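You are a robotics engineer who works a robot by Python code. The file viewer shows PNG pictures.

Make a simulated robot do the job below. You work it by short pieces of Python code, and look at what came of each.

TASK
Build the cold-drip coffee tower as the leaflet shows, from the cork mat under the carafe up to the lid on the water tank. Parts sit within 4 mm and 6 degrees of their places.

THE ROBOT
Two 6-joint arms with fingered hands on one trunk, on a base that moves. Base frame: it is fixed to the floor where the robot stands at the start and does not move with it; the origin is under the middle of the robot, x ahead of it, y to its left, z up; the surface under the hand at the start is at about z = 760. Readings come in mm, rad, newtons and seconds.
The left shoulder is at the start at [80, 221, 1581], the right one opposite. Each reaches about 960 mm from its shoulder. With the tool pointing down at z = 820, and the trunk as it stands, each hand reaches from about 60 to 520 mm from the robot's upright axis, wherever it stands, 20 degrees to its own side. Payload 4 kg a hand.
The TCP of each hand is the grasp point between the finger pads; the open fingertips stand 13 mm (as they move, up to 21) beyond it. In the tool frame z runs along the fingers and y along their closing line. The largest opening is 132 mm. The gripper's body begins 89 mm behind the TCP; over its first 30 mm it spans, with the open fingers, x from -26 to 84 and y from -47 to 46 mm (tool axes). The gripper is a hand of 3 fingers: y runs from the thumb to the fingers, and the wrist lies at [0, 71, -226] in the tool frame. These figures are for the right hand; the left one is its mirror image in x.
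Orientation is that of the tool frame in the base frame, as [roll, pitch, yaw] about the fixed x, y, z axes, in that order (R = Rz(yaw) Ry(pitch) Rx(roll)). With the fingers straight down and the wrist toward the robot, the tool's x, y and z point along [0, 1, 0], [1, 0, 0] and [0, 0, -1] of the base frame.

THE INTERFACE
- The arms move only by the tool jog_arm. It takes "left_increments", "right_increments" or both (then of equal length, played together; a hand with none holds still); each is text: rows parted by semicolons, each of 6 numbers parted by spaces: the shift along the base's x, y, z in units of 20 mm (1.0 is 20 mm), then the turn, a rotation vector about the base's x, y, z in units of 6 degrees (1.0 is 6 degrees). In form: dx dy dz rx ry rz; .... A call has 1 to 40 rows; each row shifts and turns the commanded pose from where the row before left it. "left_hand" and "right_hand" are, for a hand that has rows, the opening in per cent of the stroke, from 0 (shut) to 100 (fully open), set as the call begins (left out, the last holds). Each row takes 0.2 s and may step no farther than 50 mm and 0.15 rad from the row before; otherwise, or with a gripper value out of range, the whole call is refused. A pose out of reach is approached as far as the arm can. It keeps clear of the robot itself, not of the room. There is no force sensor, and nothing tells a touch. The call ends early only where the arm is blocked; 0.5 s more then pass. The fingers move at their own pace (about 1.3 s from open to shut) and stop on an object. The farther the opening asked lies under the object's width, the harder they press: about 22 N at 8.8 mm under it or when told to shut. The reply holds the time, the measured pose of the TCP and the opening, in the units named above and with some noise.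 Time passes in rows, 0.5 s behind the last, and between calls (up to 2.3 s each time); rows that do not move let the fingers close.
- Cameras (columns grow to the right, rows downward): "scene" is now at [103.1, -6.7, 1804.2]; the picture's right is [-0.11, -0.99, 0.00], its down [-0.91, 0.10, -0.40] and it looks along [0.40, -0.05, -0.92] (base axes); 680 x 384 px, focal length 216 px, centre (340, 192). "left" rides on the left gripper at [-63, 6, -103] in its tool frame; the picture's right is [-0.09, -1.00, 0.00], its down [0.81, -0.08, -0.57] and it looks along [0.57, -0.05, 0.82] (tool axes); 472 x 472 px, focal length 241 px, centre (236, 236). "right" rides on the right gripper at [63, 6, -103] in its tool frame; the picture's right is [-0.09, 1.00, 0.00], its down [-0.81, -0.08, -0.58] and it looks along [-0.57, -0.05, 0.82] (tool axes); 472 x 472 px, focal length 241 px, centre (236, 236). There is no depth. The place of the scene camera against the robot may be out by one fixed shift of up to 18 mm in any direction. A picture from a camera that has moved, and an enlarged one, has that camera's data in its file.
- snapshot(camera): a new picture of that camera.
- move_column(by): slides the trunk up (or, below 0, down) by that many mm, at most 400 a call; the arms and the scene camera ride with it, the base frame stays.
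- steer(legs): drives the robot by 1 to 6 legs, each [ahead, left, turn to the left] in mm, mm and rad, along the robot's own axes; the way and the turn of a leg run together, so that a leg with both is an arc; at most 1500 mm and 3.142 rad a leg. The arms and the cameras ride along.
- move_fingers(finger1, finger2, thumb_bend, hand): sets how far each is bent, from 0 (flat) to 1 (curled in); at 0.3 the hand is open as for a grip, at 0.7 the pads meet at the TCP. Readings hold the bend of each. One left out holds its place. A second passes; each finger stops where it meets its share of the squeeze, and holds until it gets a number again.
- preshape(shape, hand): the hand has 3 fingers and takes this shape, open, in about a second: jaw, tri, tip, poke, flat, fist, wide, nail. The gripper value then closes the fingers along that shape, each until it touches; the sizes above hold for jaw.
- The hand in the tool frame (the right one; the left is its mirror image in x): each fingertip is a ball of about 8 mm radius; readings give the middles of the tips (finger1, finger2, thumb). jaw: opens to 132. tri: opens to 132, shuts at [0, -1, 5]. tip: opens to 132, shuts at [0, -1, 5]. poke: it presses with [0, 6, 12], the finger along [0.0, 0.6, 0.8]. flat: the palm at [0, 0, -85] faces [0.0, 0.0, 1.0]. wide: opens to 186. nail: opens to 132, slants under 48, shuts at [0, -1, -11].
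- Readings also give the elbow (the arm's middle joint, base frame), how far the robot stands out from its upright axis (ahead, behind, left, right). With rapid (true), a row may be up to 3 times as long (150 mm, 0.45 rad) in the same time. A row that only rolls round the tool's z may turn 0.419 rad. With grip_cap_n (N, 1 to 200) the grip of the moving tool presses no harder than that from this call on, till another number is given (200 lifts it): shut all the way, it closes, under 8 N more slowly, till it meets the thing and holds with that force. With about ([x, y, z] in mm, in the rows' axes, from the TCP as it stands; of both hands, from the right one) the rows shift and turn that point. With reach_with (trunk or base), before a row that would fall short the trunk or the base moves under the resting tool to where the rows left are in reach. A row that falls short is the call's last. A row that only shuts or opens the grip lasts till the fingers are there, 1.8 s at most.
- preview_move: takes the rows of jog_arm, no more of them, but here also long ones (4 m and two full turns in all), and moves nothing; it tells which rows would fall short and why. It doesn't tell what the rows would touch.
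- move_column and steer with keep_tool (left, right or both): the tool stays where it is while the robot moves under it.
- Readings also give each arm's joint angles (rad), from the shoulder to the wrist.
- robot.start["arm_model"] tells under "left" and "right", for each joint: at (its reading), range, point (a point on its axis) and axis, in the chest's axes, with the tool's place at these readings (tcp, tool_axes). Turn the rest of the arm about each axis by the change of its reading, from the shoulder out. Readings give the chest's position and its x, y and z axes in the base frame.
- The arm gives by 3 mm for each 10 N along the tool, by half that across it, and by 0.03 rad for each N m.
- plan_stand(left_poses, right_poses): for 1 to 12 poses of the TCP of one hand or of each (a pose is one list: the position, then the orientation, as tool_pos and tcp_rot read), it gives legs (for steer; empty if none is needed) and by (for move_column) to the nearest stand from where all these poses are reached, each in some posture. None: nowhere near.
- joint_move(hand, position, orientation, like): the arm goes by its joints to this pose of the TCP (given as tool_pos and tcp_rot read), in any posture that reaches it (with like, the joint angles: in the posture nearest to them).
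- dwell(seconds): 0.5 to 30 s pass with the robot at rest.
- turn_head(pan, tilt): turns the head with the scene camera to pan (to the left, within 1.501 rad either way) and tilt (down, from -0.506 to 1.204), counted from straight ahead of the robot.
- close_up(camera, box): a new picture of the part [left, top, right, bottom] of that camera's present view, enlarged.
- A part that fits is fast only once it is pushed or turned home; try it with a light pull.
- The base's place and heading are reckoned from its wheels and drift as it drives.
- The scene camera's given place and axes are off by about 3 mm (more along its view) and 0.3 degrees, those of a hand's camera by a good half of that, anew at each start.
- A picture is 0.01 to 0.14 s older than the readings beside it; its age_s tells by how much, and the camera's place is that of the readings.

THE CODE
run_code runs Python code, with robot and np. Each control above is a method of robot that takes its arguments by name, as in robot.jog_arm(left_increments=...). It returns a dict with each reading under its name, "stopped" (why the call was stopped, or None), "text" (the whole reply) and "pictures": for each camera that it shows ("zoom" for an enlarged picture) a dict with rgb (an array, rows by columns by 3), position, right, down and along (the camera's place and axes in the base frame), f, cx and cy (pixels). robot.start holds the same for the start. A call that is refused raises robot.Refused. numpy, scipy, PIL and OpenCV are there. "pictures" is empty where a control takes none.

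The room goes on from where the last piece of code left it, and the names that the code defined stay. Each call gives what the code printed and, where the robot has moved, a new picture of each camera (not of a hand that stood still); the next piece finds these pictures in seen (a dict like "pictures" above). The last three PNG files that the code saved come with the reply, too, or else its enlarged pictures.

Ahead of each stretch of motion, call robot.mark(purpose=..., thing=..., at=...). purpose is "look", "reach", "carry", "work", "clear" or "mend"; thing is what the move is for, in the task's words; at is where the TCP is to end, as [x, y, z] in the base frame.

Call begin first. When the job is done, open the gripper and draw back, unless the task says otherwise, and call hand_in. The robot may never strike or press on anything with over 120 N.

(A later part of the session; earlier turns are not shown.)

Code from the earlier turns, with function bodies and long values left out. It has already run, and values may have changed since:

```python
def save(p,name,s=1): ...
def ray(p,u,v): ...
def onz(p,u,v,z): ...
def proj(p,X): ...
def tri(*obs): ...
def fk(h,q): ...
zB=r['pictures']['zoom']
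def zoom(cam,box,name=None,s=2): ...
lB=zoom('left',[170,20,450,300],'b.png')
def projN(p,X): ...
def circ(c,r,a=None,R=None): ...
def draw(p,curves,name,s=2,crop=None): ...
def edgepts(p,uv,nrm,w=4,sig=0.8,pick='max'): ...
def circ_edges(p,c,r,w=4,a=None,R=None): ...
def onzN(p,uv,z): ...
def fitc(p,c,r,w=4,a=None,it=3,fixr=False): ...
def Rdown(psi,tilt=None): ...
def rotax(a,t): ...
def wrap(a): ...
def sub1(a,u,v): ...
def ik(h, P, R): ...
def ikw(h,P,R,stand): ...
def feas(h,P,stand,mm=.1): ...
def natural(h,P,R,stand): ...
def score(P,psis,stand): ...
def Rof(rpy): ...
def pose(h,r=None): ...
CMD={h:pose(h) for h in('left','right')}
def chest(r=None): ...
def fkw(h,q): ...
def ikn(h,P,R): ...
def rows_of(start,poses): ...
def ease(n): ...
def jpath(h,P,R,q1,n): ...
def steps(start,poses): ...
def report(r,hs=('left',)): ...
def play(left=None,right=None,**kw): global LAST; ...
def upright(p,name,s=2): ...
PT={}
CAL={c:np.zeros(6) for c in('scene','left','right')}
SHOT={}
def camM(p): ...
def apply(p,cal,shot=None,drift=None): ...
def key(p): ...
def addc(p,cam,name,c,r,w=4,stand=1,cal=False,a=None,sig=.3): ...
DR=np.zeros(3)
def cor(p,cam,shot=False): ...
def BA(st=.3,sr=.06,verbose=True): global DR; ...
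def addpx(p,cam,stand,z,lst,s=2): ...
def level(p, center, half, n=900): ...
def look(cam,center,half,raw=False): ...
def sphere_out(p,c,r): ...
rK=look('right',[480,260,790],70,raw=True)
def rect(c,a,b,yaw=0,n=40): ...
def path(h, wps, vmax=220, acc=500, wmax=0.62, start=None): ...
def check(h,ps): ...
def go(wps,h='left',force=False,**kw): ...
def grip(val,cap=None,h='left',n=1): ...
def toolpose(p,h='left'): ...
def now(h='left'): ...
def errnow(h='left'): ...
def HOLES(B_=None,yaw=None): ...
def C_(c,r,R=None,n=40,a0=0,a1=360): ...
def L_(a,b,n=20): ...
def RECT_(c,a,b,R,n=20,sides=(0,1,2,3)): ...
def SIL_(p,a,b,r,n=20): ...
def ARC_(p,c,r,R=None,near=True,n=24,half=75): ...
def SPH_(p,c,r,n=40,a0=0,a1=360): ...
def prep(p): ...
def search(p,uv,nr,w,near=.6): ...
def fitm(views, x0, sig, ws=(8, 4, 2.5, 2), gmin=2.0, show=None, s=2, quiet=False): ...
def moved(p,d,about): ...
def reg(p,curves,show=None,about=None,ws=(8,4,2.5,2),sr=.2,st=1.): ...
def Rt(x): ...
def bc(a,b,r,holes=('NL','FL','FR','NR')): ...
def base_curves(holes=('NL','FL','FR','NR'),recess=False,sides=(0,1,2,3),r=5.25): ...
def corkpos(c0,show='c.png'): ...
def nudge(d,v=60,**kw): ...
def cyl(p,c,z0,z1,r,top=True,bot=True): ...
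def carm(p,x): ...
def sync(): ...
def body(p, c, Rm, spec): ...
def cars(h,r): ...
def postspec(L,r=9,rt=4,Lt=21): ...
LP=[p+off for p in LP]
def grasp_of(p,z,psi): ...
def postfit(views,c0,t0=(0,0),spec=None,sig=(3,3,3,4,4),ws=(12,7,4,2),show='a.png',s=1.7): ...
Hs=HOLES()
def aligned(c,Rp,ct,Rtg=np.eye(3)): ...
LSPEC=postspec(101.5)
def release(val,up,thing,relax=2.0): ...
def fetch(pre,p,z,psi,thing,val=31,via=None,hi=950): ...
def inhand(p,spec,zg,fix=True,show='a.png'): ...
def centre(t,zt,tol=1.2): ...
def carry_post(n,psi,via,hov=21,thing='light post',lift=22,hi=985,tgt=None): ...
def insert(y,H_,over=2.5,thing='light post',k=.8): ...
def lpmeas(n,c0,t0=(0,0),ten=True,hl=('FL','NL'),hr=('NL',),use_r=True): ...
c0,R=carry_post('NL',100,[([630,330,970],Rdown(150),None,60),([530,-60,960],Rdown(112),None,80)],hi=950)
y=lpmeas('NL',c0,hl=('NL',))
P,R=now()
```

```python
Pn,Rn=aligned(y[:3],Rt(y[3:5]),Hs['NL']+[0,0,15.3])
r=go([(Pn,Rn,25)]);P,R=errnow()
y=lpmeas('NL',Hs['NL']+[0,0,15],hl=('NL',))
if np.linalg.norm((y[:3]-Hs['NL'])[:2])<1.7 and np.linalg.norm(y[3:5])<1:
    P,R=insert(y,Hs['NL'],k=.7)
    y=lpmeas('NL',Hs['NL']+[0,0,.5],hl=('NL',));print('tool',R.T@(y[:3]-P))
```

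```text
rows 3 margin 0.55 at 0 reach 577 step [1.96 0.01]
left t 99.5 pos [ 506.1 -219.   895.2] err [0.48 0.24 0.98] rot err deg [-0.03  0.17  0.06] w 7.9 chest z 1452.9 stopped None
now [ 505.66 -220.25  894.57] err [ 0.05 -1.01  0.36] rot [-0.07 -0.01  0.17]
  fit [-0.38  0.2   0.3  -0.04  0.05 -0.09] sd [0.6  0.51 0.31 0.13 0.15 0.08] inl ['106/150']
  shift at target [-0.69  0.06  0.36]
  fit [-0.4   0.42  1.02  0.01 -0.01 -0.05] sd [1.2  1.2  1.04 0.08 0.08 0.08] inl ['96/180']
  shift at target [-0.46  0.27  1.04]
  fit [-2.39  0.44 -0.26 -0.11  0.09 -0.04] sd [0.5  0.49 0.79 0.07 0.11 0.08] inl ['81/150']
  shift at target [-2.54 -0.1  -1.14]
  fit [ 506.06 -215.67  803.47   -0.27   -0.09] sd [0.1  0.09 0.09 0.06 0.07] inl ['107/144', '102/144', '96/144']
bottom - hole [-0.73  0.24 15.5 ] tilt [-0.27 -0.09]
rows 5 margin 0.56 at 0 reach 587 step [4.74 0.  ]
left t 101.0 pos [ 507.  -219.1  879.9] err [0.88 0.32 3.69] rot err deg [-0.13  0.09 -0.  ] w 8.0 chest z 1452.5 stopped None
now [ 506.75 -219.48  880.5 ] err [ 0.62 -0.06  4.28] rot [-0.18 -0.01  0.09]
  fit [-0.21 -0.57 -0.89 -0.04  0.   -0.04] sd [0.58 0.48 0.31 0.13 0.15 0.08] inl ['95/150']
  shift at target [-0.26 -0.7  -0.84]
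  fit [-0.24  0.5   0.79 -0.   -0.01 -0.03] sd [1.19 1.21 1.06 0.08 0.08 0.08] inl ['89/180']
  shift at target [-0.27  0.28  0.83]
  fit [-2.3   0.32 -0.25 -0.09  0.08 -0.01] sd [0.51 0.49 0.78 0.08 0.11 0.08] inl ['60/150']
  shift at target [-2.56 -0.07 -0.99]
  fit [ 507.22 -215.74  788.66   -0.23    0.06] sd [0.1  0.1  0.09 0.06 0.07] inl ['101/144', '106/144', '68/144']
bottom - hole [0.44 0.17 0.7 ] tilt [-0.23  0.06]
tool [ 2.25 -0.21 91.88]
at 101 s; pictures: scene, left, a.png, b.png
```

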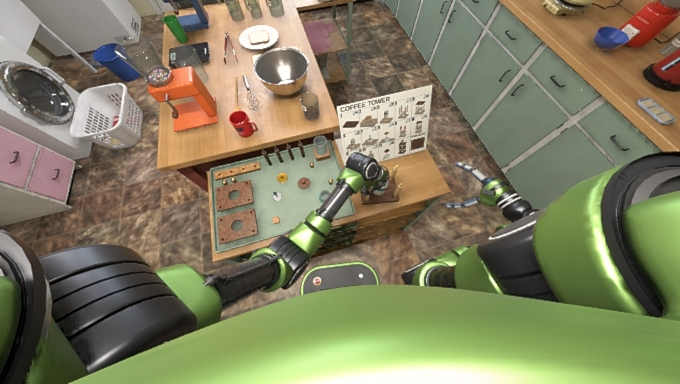

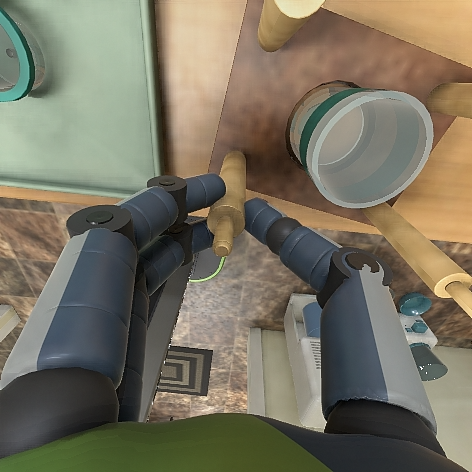

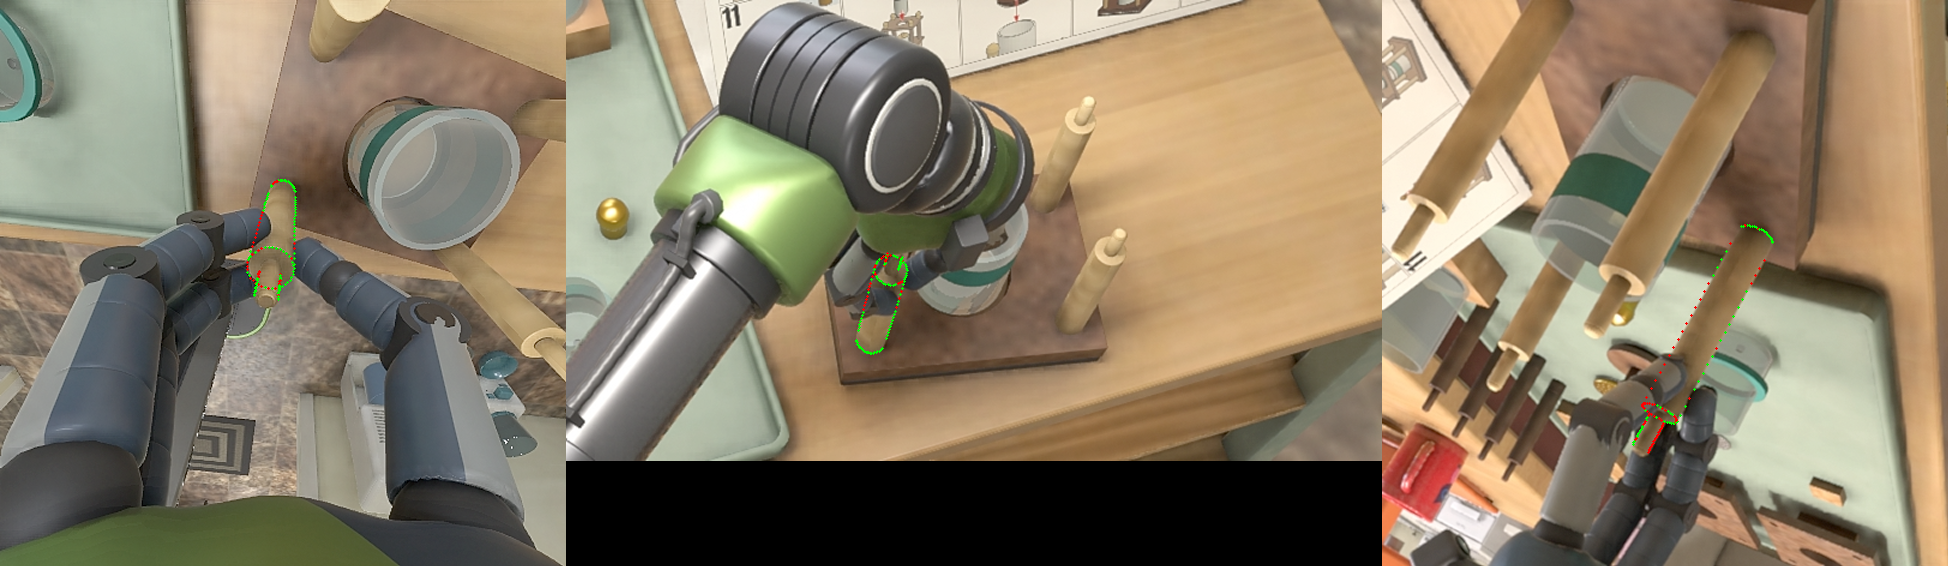

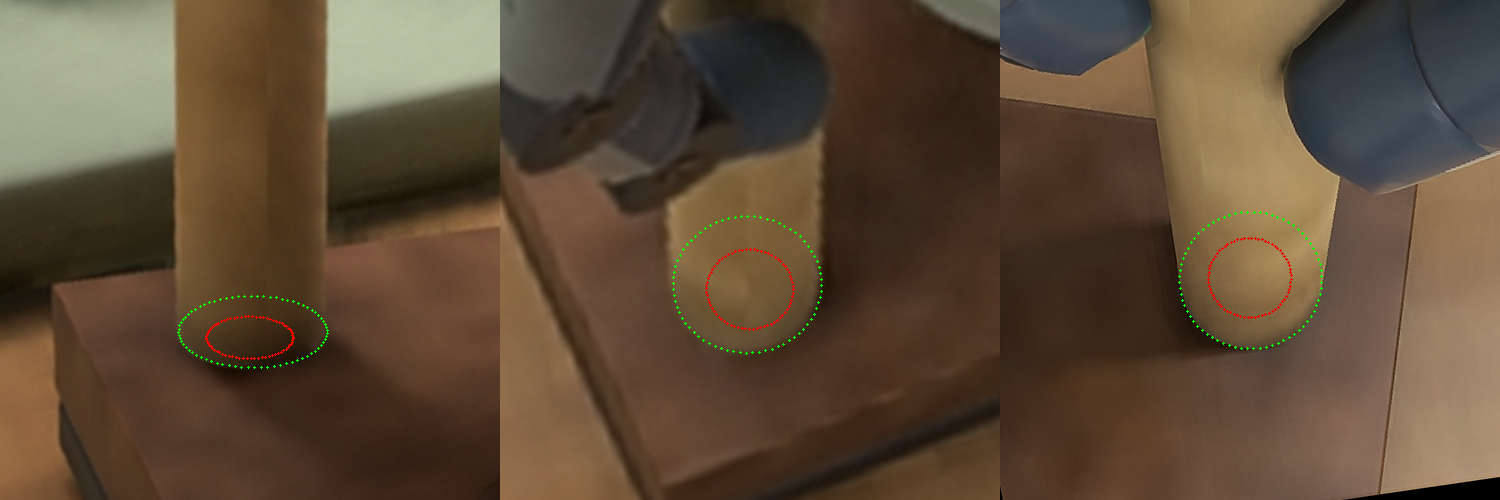

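```python
PL1=np.mean([PT[n] for n in('p1NL','p1FL','p1FR','p1NR')],0);PL2=np.mean([PT[n] for n in('p2NL','p2FL','p2FR','p2NR')],0)
def pyaw(k): return np.degrees(np.arctan2(*((PT[k+'FL']+PT[k+'FR']-PT[k+'NL']-PT[k+'NR'])[[1,0]])))
print(PL1,pyaw('p1'),PL2,pyaw('p2'))
def Rp(x): return Rt(x[:2])@rotax([0,0,1],np.radians(x[2]))
def plate(p,c,Rm,a=61.8,b=81.9,th=10,rh=5.,rc=25,holes=(0,1,2,3),lower=True,ctr=True):
    c=np.array(c);cs=[C_(c+Rm@[i*42,j*62,0],rh,Rm,24) for k,(i,j) in enumerate(((-1,1),(1,1),(1,-1),(-1,-1))) if k in holes]+RECT_(c,a,b,Rm,30)
    if ctr: cs.append(C_(c,rc,Rm,40))
    if lower:
        v=Rm.T@(p['position']-c);sd=[k for k,ok in enumerate((v[0]>a+60,v[1]<-b-60,v[0]<-a-60,v[1]>b+60)) if ok]
        if not hasattr(plate,'lock'): plate.lock={}
        sd=plate.lock.setdefault((id(p['rgb'])),sd)
        cs+=RECT_(c-Rm@[0,0,th],a,b,Rm,30,sd)
    return cs
lB0=apply(lB,CAL['left'],SHOT.get(key(lB)),DR);rK1=cor(rK,'right',True);zB0=apply(zB,CAL['scene'],SHOT.get(key(zB)),DR)
for c,yw in((PL1,pyaw('p1')),(PL2,pyaw('p2'))):
    plate.lock={}
    fitm(lambda x:[(p,plate(p,c,Rp([0,0,yw]),*x)) for p in(lB0,rK1,zB0)],[61,81,10,5,25],[3,3,3,1,1],ws=(6,4,2),show='a.png',s=1.3)
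# rim
print('rim corner',tri((rK1,1085/2.5,935/2.5),(zB0,48/2,790/2)))
for z in(775,780,785): print(z,Rp([0,0,9.9]).T@(onz(lB0,250/2,722/2,z)-PL2),Rp([0,0,9.9]).T@(onz(zB0,22/2,560/2,z)-PL1),Rp([0,0,9.9]).T@(onz(lB0,550/2,703/2,z)-PL1))
for z in(790,850,900,940):
    print(z,[(psi,round(ikn('left',[447,341,z],Rdown(psi))[1],2)) for psi in(100,110,120)],[(psi,round(ikn('left',[500,100,z],Rdown(psi))[1],2)) for psi in(90,100,110)])
```

```text
[446.78 340.8  794.66] 9.865224107470588 [589.36 365.64 794.66] 9.85480403973442
  fit [57.8  77.79  9.76  4.82 24.81] sd [0.04 0.05 0.09 0.04 0.07] inl ['262/286', '292/316', '315/316']
  fit [57.94 77.76  9.51  4.91 24.84] sd [0.05 0.06 0.1  0.05 0.07] inl ['238/256', '257/316', '250/316']
rim corner (array([351.98, 427.61, 778.48]), [2.4, 2.4])
775 [  1.23 102.17 -19.66] [ 22.32 102.9  -19.66] [ 13.49 102.61 -19.66]
780 [  1.16  98.7  -14.66] [ 20.28 101.06 -14.66] [ 15.64  99.14 -14.66]
785 [ 1.1  95.23 -9.66] [18.24 99.23 -9.66] [17.79 95.66 -9.66]
790 [(100, np.float64(0.17)), (110, np.float64(0.26)), (120, np.float64(0.36))] [(90, np.float64(0.47)), (100, np.float64(0.58)), (110, np.float64(0.7))]
850 [(100, np.float64(0.02)), (110, np.float64(0.12)), (120, np.float64(0.22))] [(90, np.float64(0.34)), (100, np.float64(0.45)), (110, np.float64(0.56))]
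900 [(100, np.float64(-0.09)), (110, np.float64(0.01)), (120, np.float64(0.11))] [(90, np.float64(0.22)), (100, np.float64(0.33)), (110, np.float64(0.45))]
940 [(100, np.float64(-0.18)), (110, np.float64(-0.08)), (120, np.float64(0.02))] [(90, np.float64(0.14)), (100, np.float64(0.24)), (110, np.float64(0.35))]
at 101 s; pictures: none, as the robot has not moved
```

```python
pre=release(31,60,'light post');play(left=pre,left_hand=31);P0=CMD['left'][0]
r=go([([P0[0],P0[1],945],None,160,15),([500,-100,935],Rdown(100),None,60)][:1])
robot.mark(purpose='reach',thing='middle shelf',at=[446.8,340.8,788])
r=go([([500,60,905],Rdown(103),None,100),([460,280,835],Rdown(101),None,50),([PL1[0],PL1[1],820],Rdown(99.87))],left_hand=100)
r=robot.preshape(shape='wide',hand='left');LAST=r;report(r);print(r['left_fingertips'],r['left_bend'])
P,R=errnow()
pic=look('left',PL1,130);plate.lock={}
x=fitm(lambda x:[(pic,plate(pic,x[:3],Rp(x[3:]),57.9,77.8,9.8,5.0,24.9,lower=False))],np.r_[PL1,0,0,9.87],[3,3,3,.3,.3,1],ws=(8,4,2),show='a.png');print('tool',R.T@(x[:3]-P))
q=level(look('right',PL1+[0,0,30],110),PL1+[0,0,30],110);draw(q,[],'b.png',1)
```

```text
left t 102.0 pos [ 506.  -218.8  880.1] err [-0.12  0.62  1.89] rot err deg [-0.06 -0.01  0.05] w 35.1 chest z 1452.4 stopped None
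rows 4 margin 0.5 at 3 reach 580 step [24.9  0. ]
left t 103.3 pos [ 506.7 -218.5  948. ] err [0.58 0.92 3.  ] rot err deg [-0.16 -0.09  0.11] w 40.9 chest z 1452.4 stopped None
rows 16 margin 0.09 at 15 reach 562 step [42.29  0.01]
left t 107.6 pos [444.5 342.6 821.1] err [-2.28  1.8   1.1 ] rot err deg [0.13 0.14 0.08] w 131.3 chest z 1452.6 stopped None
left t 108.5 pos [444.5 342.4 821. ] err [-2.28  1.6   1.  ] rot err deg [0.14 0.08 0.08] w 186.0 chest z 1452.6 stopped None
[[-12.4, 102.0, -12.3], [12.1, 102.1, -12.2], [-0.2, -101.9, -14.6]] [0.02, 0.02, 0.18]
now [444.09 342.25 819.89] err [-2.69  1.45 -0.11] rot [0.06 0.01 0.14]
  fit [445.76 343.05 793.59  -0.01   0.04   9.98] sd [0.04 0.07 0.07 0.1  0.09 0.04] inl ['246/256']
tool [-1.79  0.47 26.3 ]
at 109 s; pictures: scene, left, a.png, b.png
```

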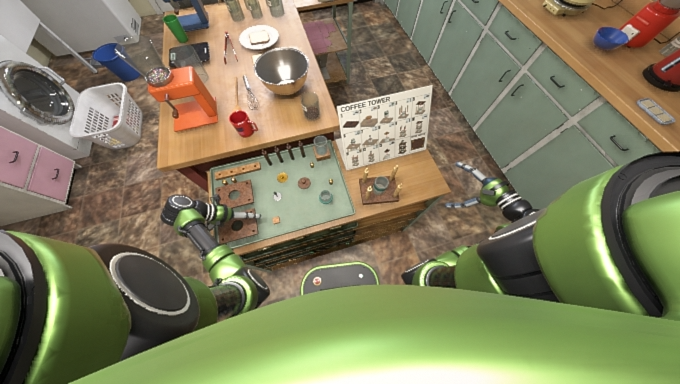

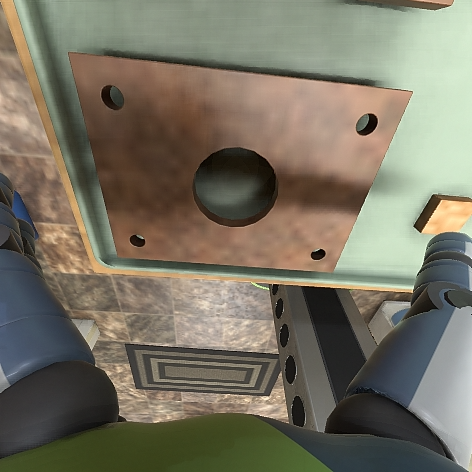

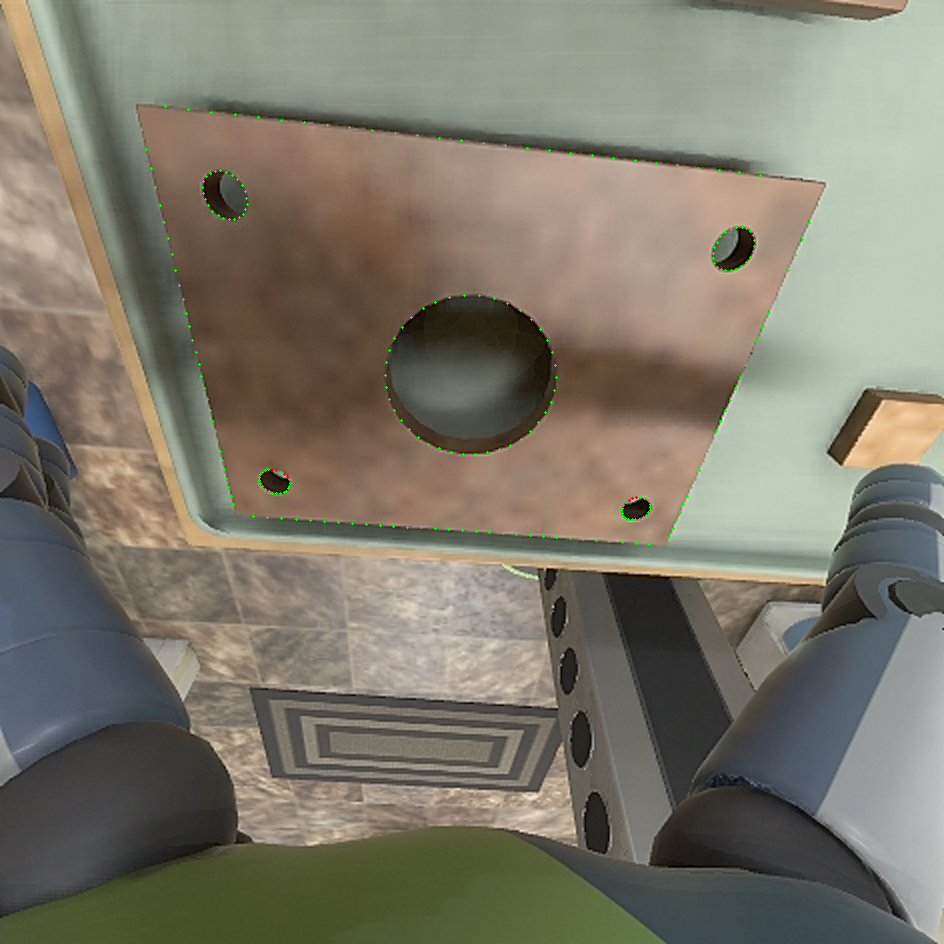

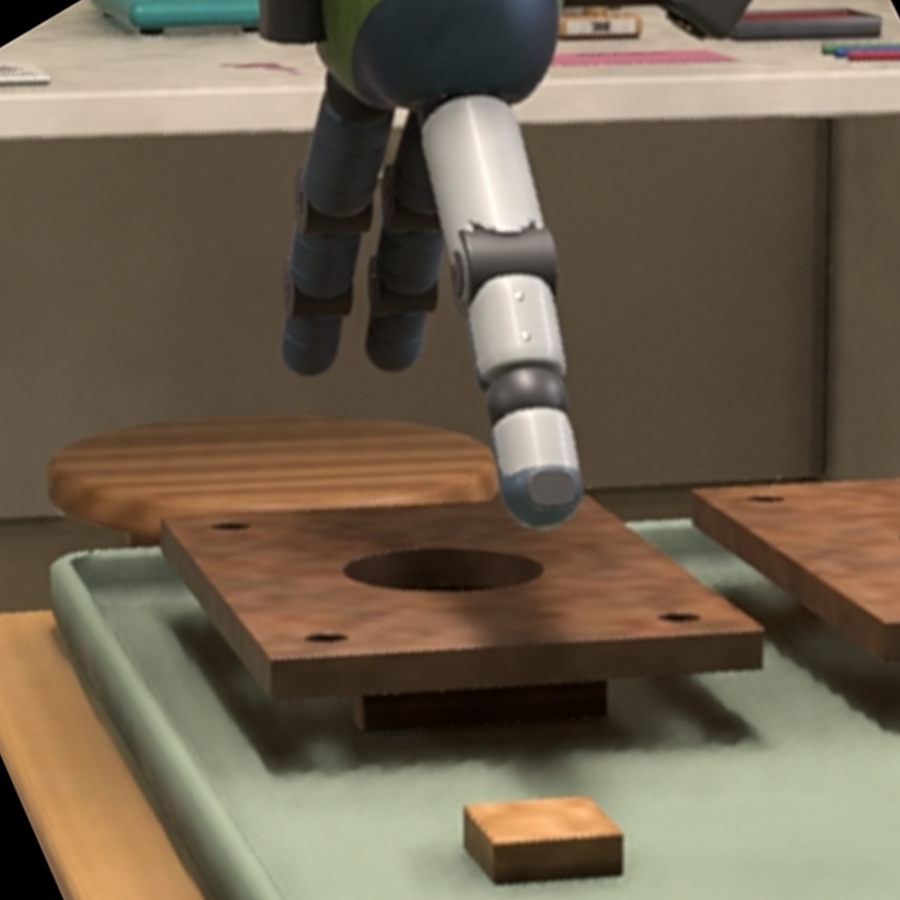

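```python
d=R@np.array([-1.8*.8,.4,31.8])
r=nudge(d,70,left_hand=90);print(r['left_fingertips'],r['left_bend']);P,R=errnow()
pic=look('left',PL1,130);plate.lock={}
x=fitm(lambda x:[(pic,plate(pic,x[:3],Rp(x[3:]),57.9,77.8,9.8,5.0,24.9,lower=False))],x,[3,3,3,.3,.3,1],ws=(8,4,2),show='a.png');print('tool',R.T@(x[:3]-P))
q=level(look('right',PL1+[0,0,10],90),PL1+[0,0,10],90);draw(q,[],'b.png',1)
q=level(look('scene',PL1+[0,0,10],130),PL1+[0,0,10],130);draw(q,[],'c.png',1)
```

```text
rows 3 margin 0.11 at 0 reach 585 step [13.88  0.  ]
left t 109.7 pos [445.8 342.8 789.8] err [-2.32  1.32  1.6 ] rot err deg [0.07 0.13 0.08] w 167.8 chest z 1452.6 stopped None
[[-11.3, 90.9, -5.7], [12.5, 89.5, -6.4], [0.4, -92.8, -8.9]] [0.14, 0.15, 0.32]
now [445.98 342.33 788.24] err [-2.14  0.85  0.04] rot [0.05 0.05 0.04]
  fit [446.13 342.66 793.67  -0.03   0.14   9.9 ] sd [0.04 0.07 0.05 0.07 0.06 0.04] inl ['242/256']
tool [-0.2   0.3  -5.43]
at 110 s; pictures: scene, left, a.png, b.png, c.png
```

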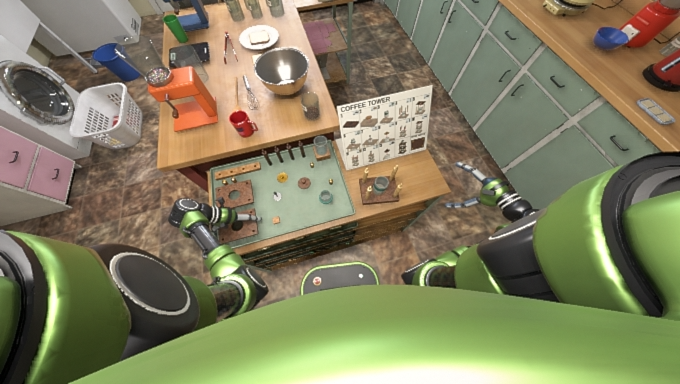

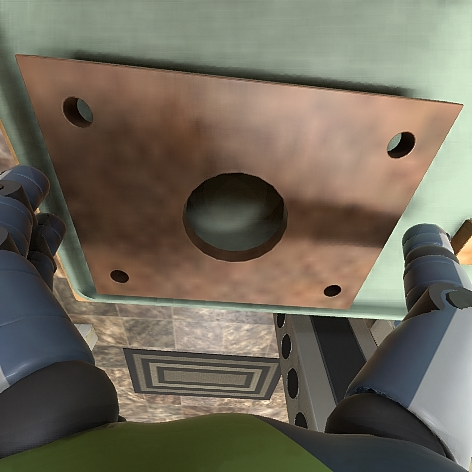

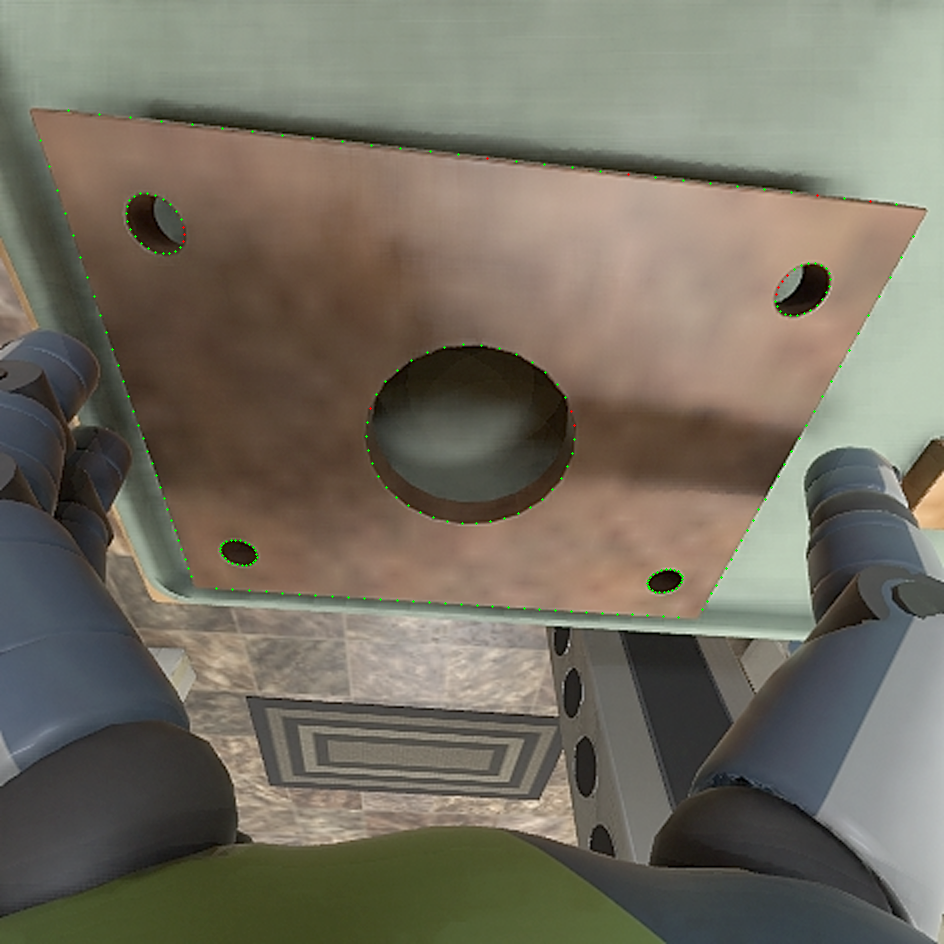

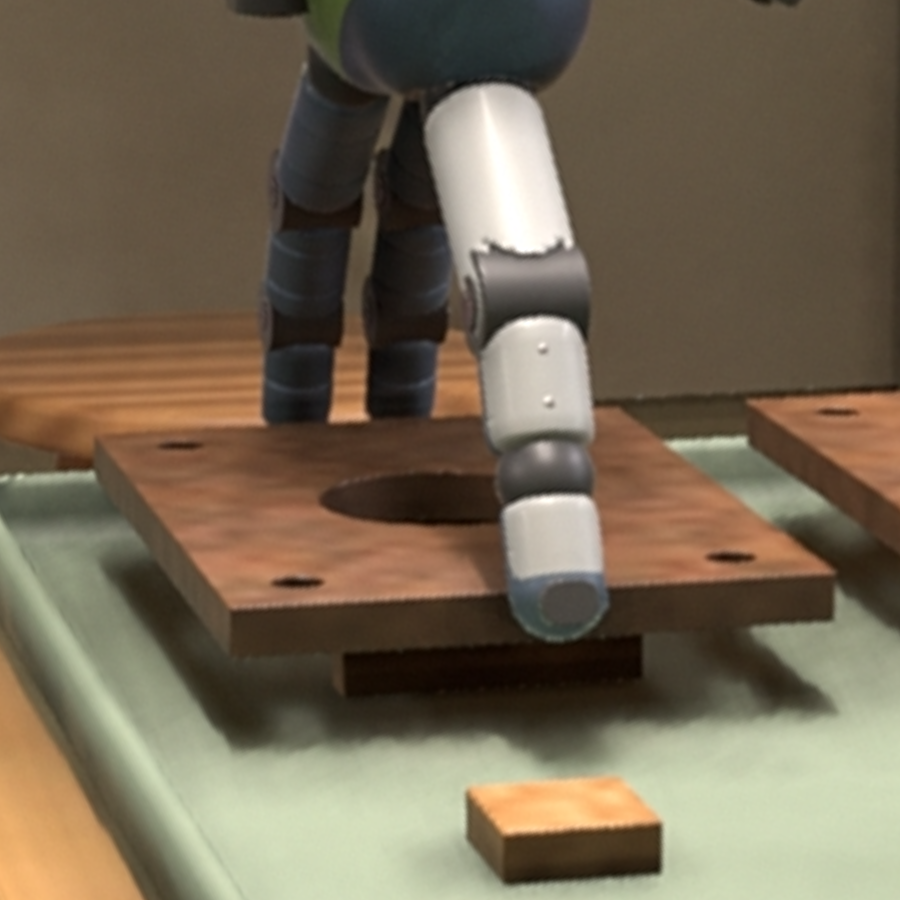

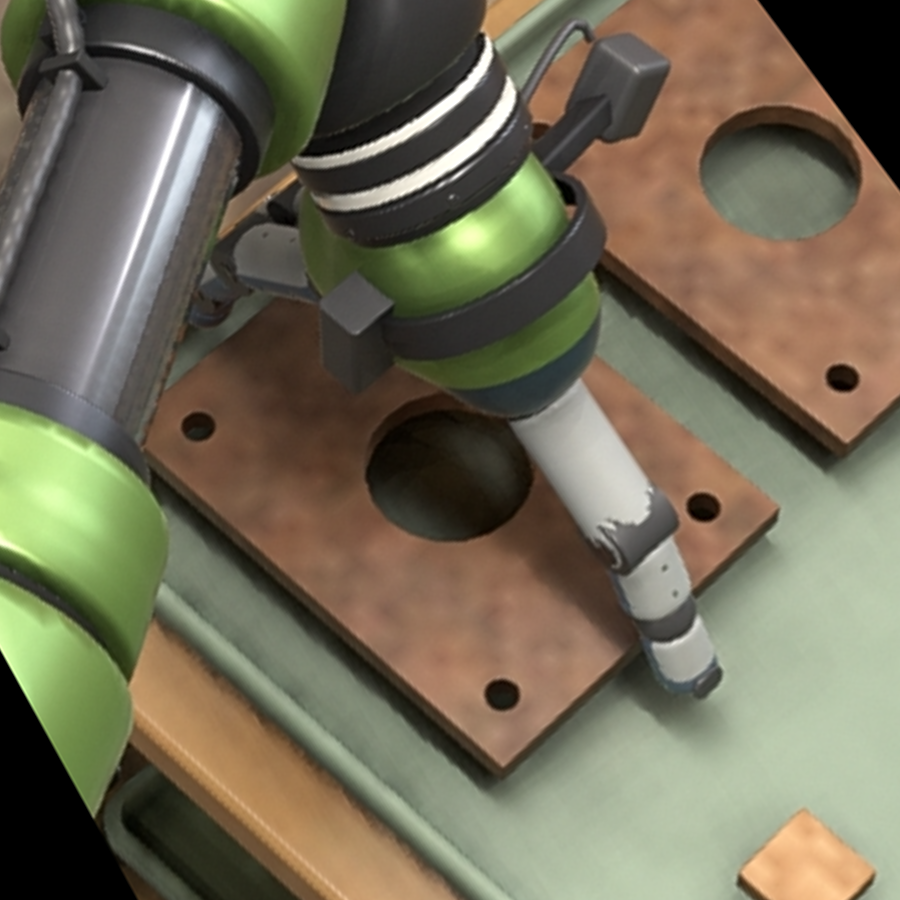

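```python
r=nudge([0,0,-3.0],30)
r=grip(70,cap=22);P,R=errnow()
pic=look('left',PL1,130);plate.lock={}
x=fitm(lambda x:[(pic,plate(pic,x[:3],Rp(x[3:]),57.9,77.8,9.8,5.0,24.9,lower=False))],x,[3,3,3,2,2,1],ws=(8,4,2),show='a.png');print('tool',R.T@(x[:3]-P))
q=level(look('right',PL1+[0,0,10],90),PL1+[0,0,10],90);draw(q,[],'b.png',1)
```

```text
rows 1 margin 0.18 at 0 reach 588 step [3. 0.]
left t 110.3 pos [447.9 342.2 787.4] err [-0.22  0.72  2.2 ] rot err deg [0.14 0.08 0.08] w 166.8 chest z 1452.6 stopped None
left t 111.4 pos [448.3 341.5 788.7] err [0.18 0.02 3.5 ] rot err deg [-0.1   0.04  0.08] w 158.0 chest z 1452.6 stopped None
tips [[-12.3, 85.0, -2.4], [12.3, 85.2, -2.4], [-0.3, -85.2, -2.2]] [0.2, 0.2, 0.32]
now [447.84 340.96 788.56] err [-0.28 -0.52  3.36] rot [-0.16 -0.08  0.14]
  fit [445.77 341.86 795.16  -0.08   0.1    9.97] sd [0.05 0.07 0.05 0.08 0.06 0.05] inl ['202/256']
tool [ 1.88  1.22 -6.6 ]
at 111 s; pictures: scene, left, a.png, b.png
```

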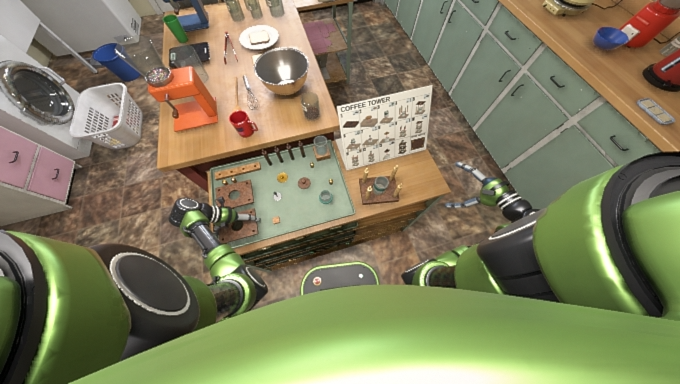

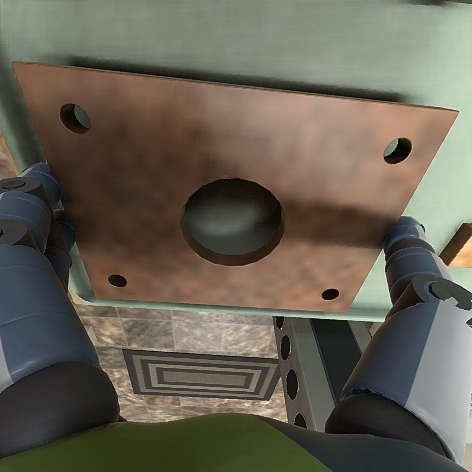

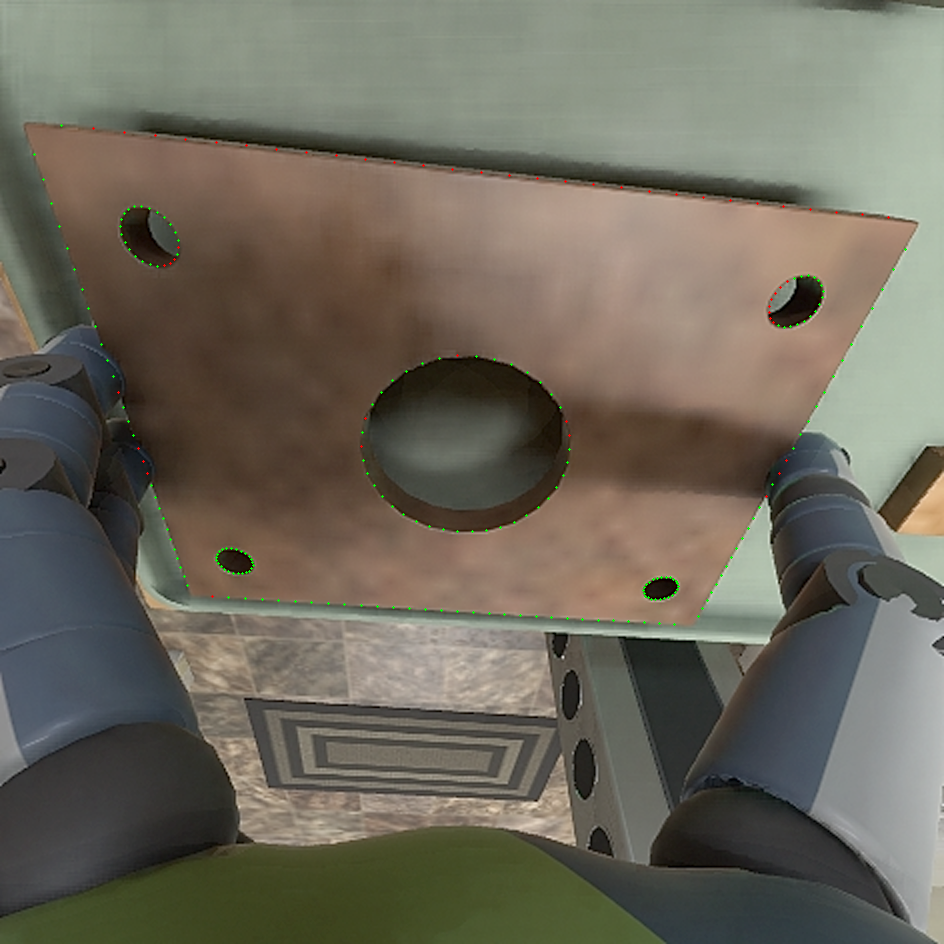

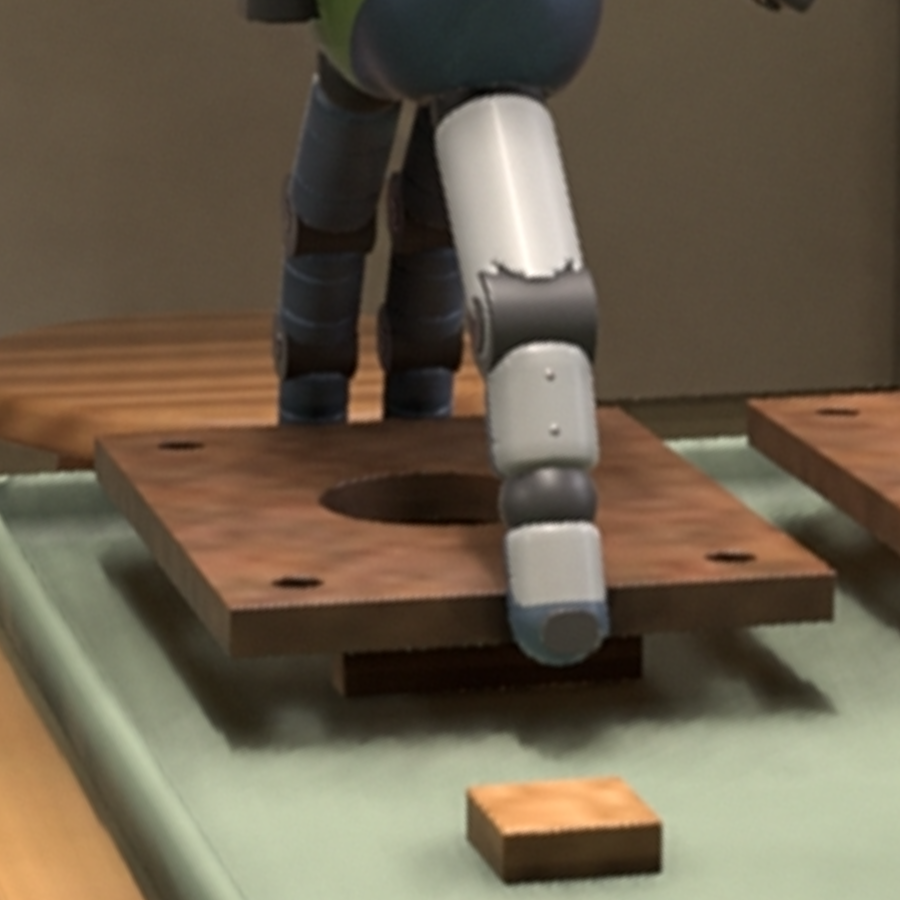

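```python
robot.mark(purpose='carry',thing='middle shelf',at=[548,-278.4,894])
r=nudge([0,0,14],30);print(r['left_fingertips'],r['left_bend']);P,R=errnow()
pic=look('left',PL1+[0,0,10],130);plate.lock={}
x=fitm(lambda x:[(pic,plate(pic,x[:3],Rp(x[3:]),57.9,77.8,9.8,5.0,24.9,lower=False))],np.r_[P+R@[1.9,1.2,-5.5],x[3:]],[3,3,3,2,2,1],ws=(10,6,4,2),show='a.png');print('tool',R.T@(x[:3]-P))
q=level(look('right',PL1+[0,0,10],90),PL1+[0,0,10],90);draw(q,[],'b.png',1)
```

```text
rows 3 margin 0.14 at 2 reach 584 step [5.27 0.  ]
left t 112.6 pos [448.7 342.9 805.7] err [0.58 1.42 6.5 ] rot err deg [-0.62 -0.28  0.02] w 116.8 chest z 1451.5 stopped None
[[-13.3, 63.4, 7.0], [12.2, 62.6, 6.8], [0.2, -59.6, 5.9]] [0.37, 0.36, 0.36]
now [448.82 341.71 804.86] err [0.69 0.23 5.66] rot [-0.48 -0.36  0.01]
  fit [447.13 344.21 813.12  -1.32  -0.61   9.96] sd [0.05 0.14 0.07 0.14 0.1  0.06] inl ['94/256']
tool [ 1.19  2.67 -8.29]
at 113 s; pictures: scene, left, a.png, b.png
```

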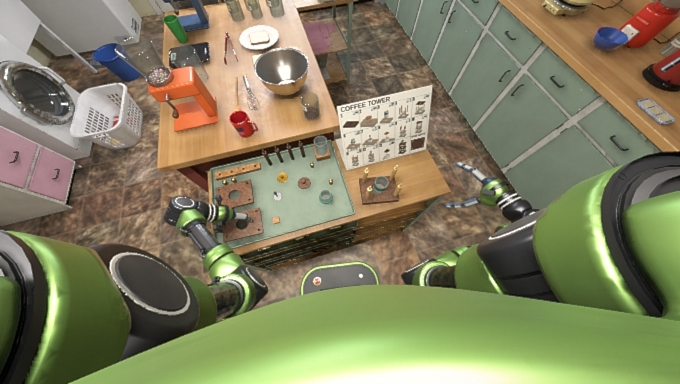

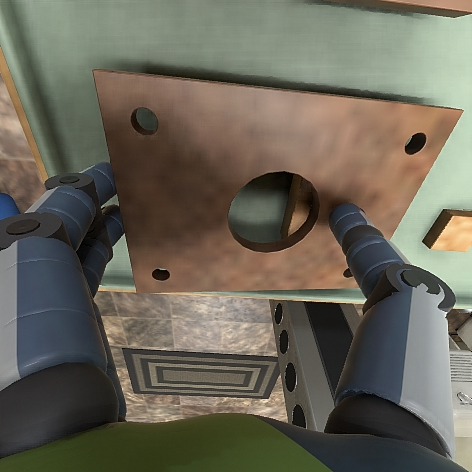

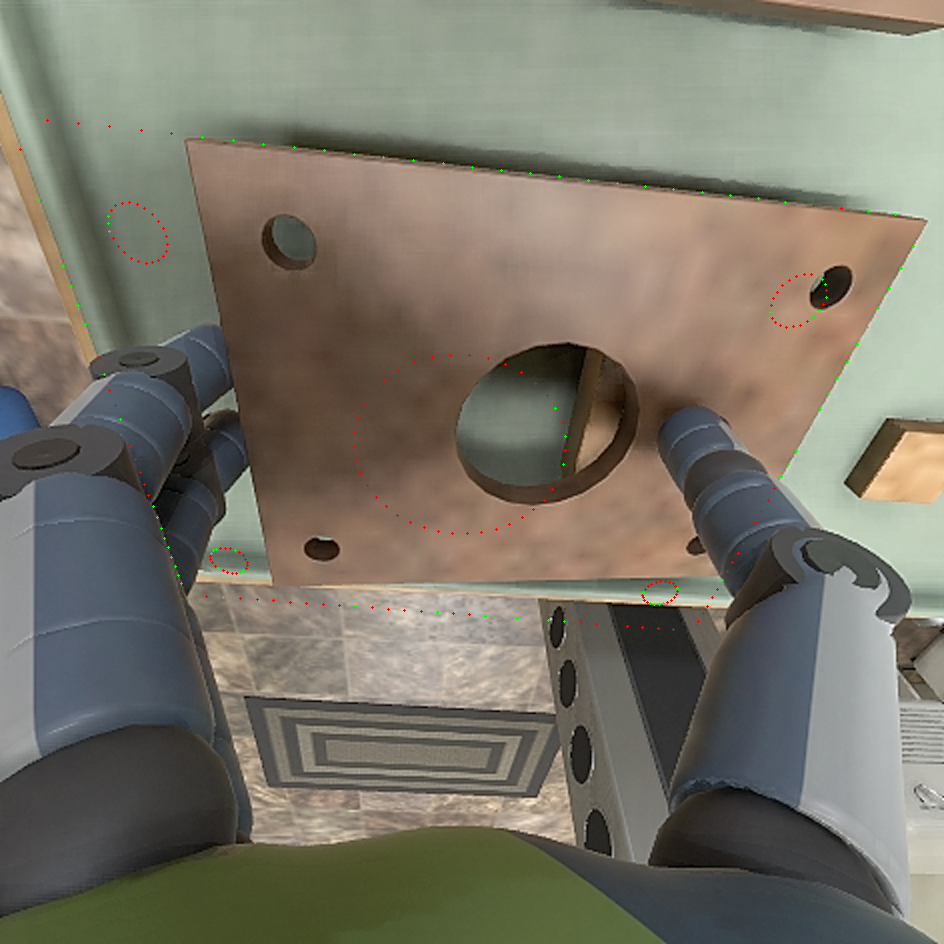

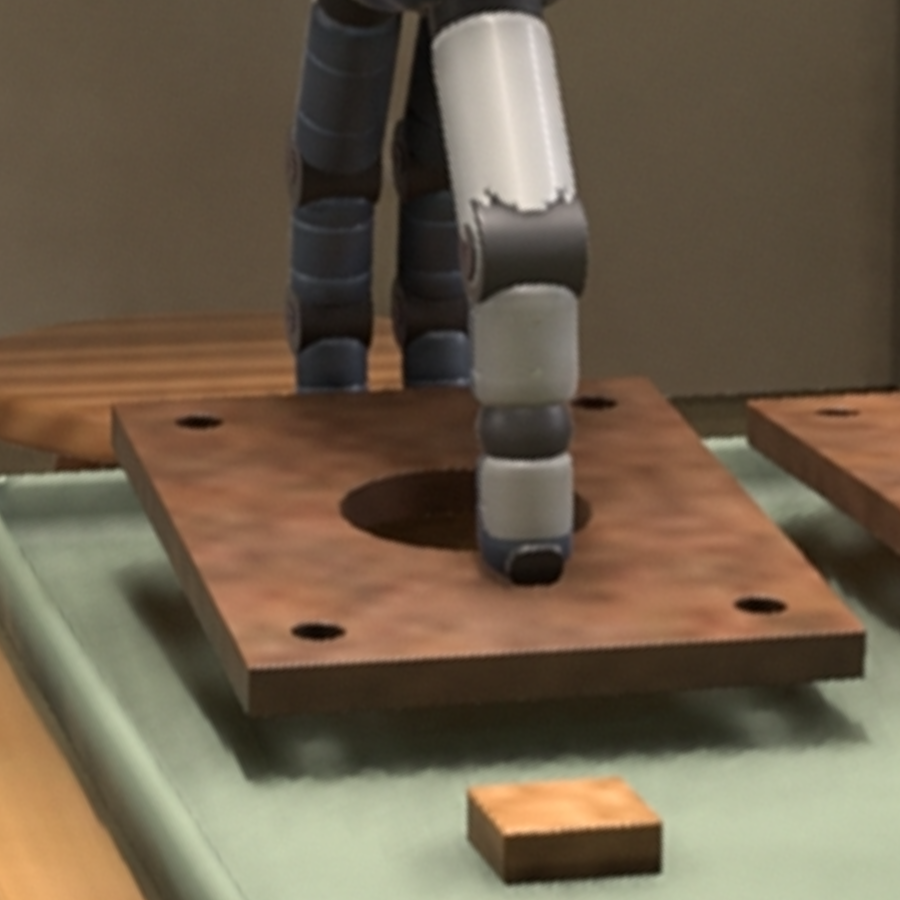

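```python
pic=look('left',PL1+[0,-20,10],130);pr_=look('right',PL1+[0,-20,0],90);plate.lock={}
c=onz(pic,548/2,424/2,796);print(c)
x=fitm(lambda x:[(p,plate(p,x[:3],Rp(x[3:]),57.9,77.8,9.8,5.0,24.9,lower=False)) for p in(pic,)],np.r_[c,7,0,10],[5,5,5,8,5,4],ws=(25,15,8,4,2),show='a.png');print('tool',R.T@(x[:3]-P),'shift',Rp([0,0,9.87]).T@(x[:3]-PL1))
print('bar',Rp([0,0,9.87]).T@(onz(pic,590/2,410/2,785)-PL1))
```

```text
[452.17 321.36 796.  ]
  fit [450.32 320.59 797.09   6.37   1.16   9.56] sd [0.05 0.06 0.07 0.1  0.08 0.05] inl ['222/256']
tool [  2.18 -20.99   7.96] shift [  0.02 -20.52   2.42]
bar [  1.66 -34.01  -9.66]
at 113 s; pictures: a.png
```

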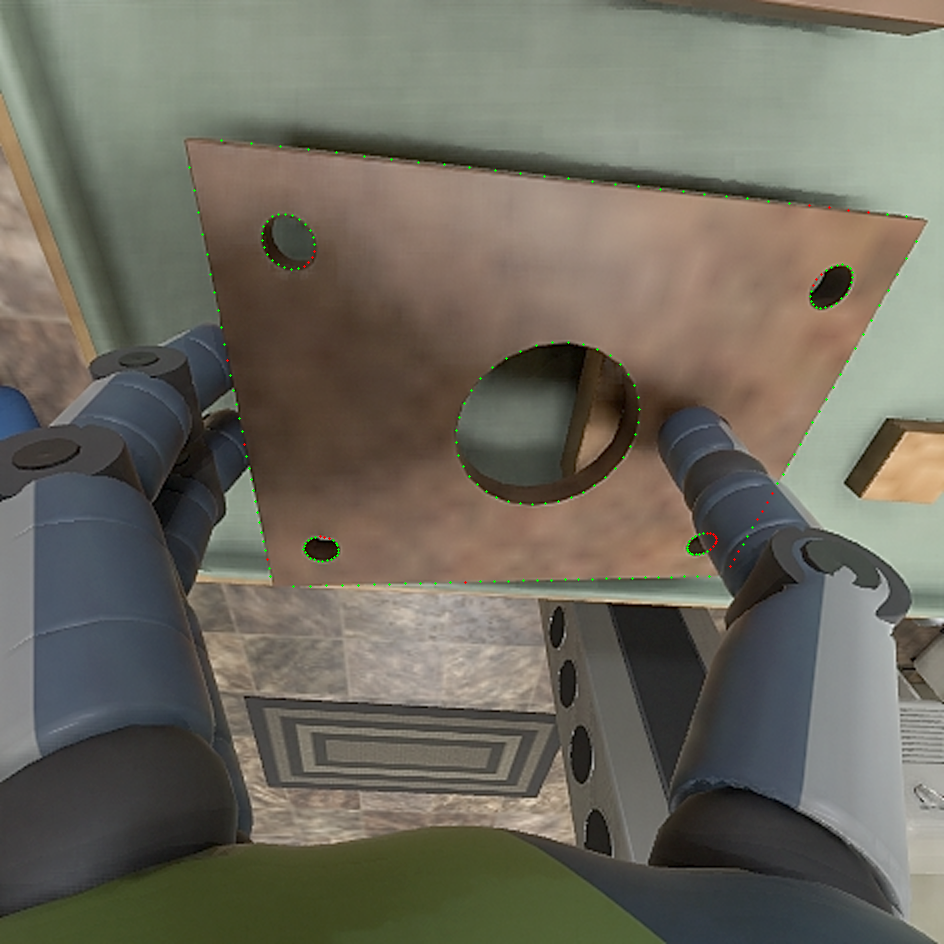

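```python
Rq=Rp([0,0,9.87]);piv=PL1+Rq@[0,-45,-9.7];P0,R0_=CMD['left'];Rc=rotax(Rq[:,0],np.radians(-5.5))
P1=piv+Rc@(P0-piv)+[0,0,2.0];R1=Rc@R0_
robot.mark(purpose='mend',thing='middle shelf',at=P1.tolist())
r=go([(P1,R1,30)],wmax=.25);errnow()
P2=np.r_[(PL1+Rq@[0,-8,0])[:2],822]
ps=[(P1+[0,0,2],R1),(P1+[0,0,5],R1)];ps+=path('left',[(P2,Rdown(99.87),60)],start=ps[-1]);check('left',ps)
r=play(left=ps,left_hand=78);print(r['left_fingertips']);P,R=errnow()
pic=look('left',PL1+[0,-20,0],130);plate.lock={}
x=fitm(lambda x:[(p,plate(p,x[:3],Rp(x[3:]),57.9,77.8,9.8,5.0,24.9,lower=False)) for p in(pic,)],np.r_[x[:2],794,0,0,9.6],[5,5,5,3,3,4],ws=(15,8,4,2),show='a.png');print('tool',R.T@(x[:3]-P),'shift',Rq.T@(x[:3]-PL1))
```

```text
rows 15 margin 0.1 at 14 reach 593 step [0.18 0.01]
left t 115.7 pos [448.8 342.1 796.7] err [ 0.87 -0.52 -0.08] rot err deg [ 0.16  0.2  -0.04] w 130.4 chest z 1450.5 stopped None
now [447.3  342.36 797.37] err [-0.63 -0.26  0.59] rot [0.13 0.27 0.05]
rows 6 margin 0.08 at 1 reach 590 step [6.79 0.03]
left t 117.5 pos [448.5 332.6 824.7] err [ 0.35 -0.32  2.7 ] rot err deg [-0.16  0.38 -0.04] w 145.9 chest z 1450.5 stopped None
[[-12.1, 81.1, 1.2], [11.7, 79.8, 1.4], [-0.4, -81.8, 0.2]]
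now [448.34 331.97 823.09] err [ 0.19 -0.95  1.09] rot [-0.06  0.34  0.01]
  fit [449.3  319.36 793.7   -0.03   0.14   9.7 ] sd [0.05 0.07 0.08 0.12 0.1  0.05] inl ['241/256']
tool [  1.04 -12.59  29.4 ] shift [ -1.19 -21.56  -0.96]
at 118 s; pictures: scene, left, a.png
```

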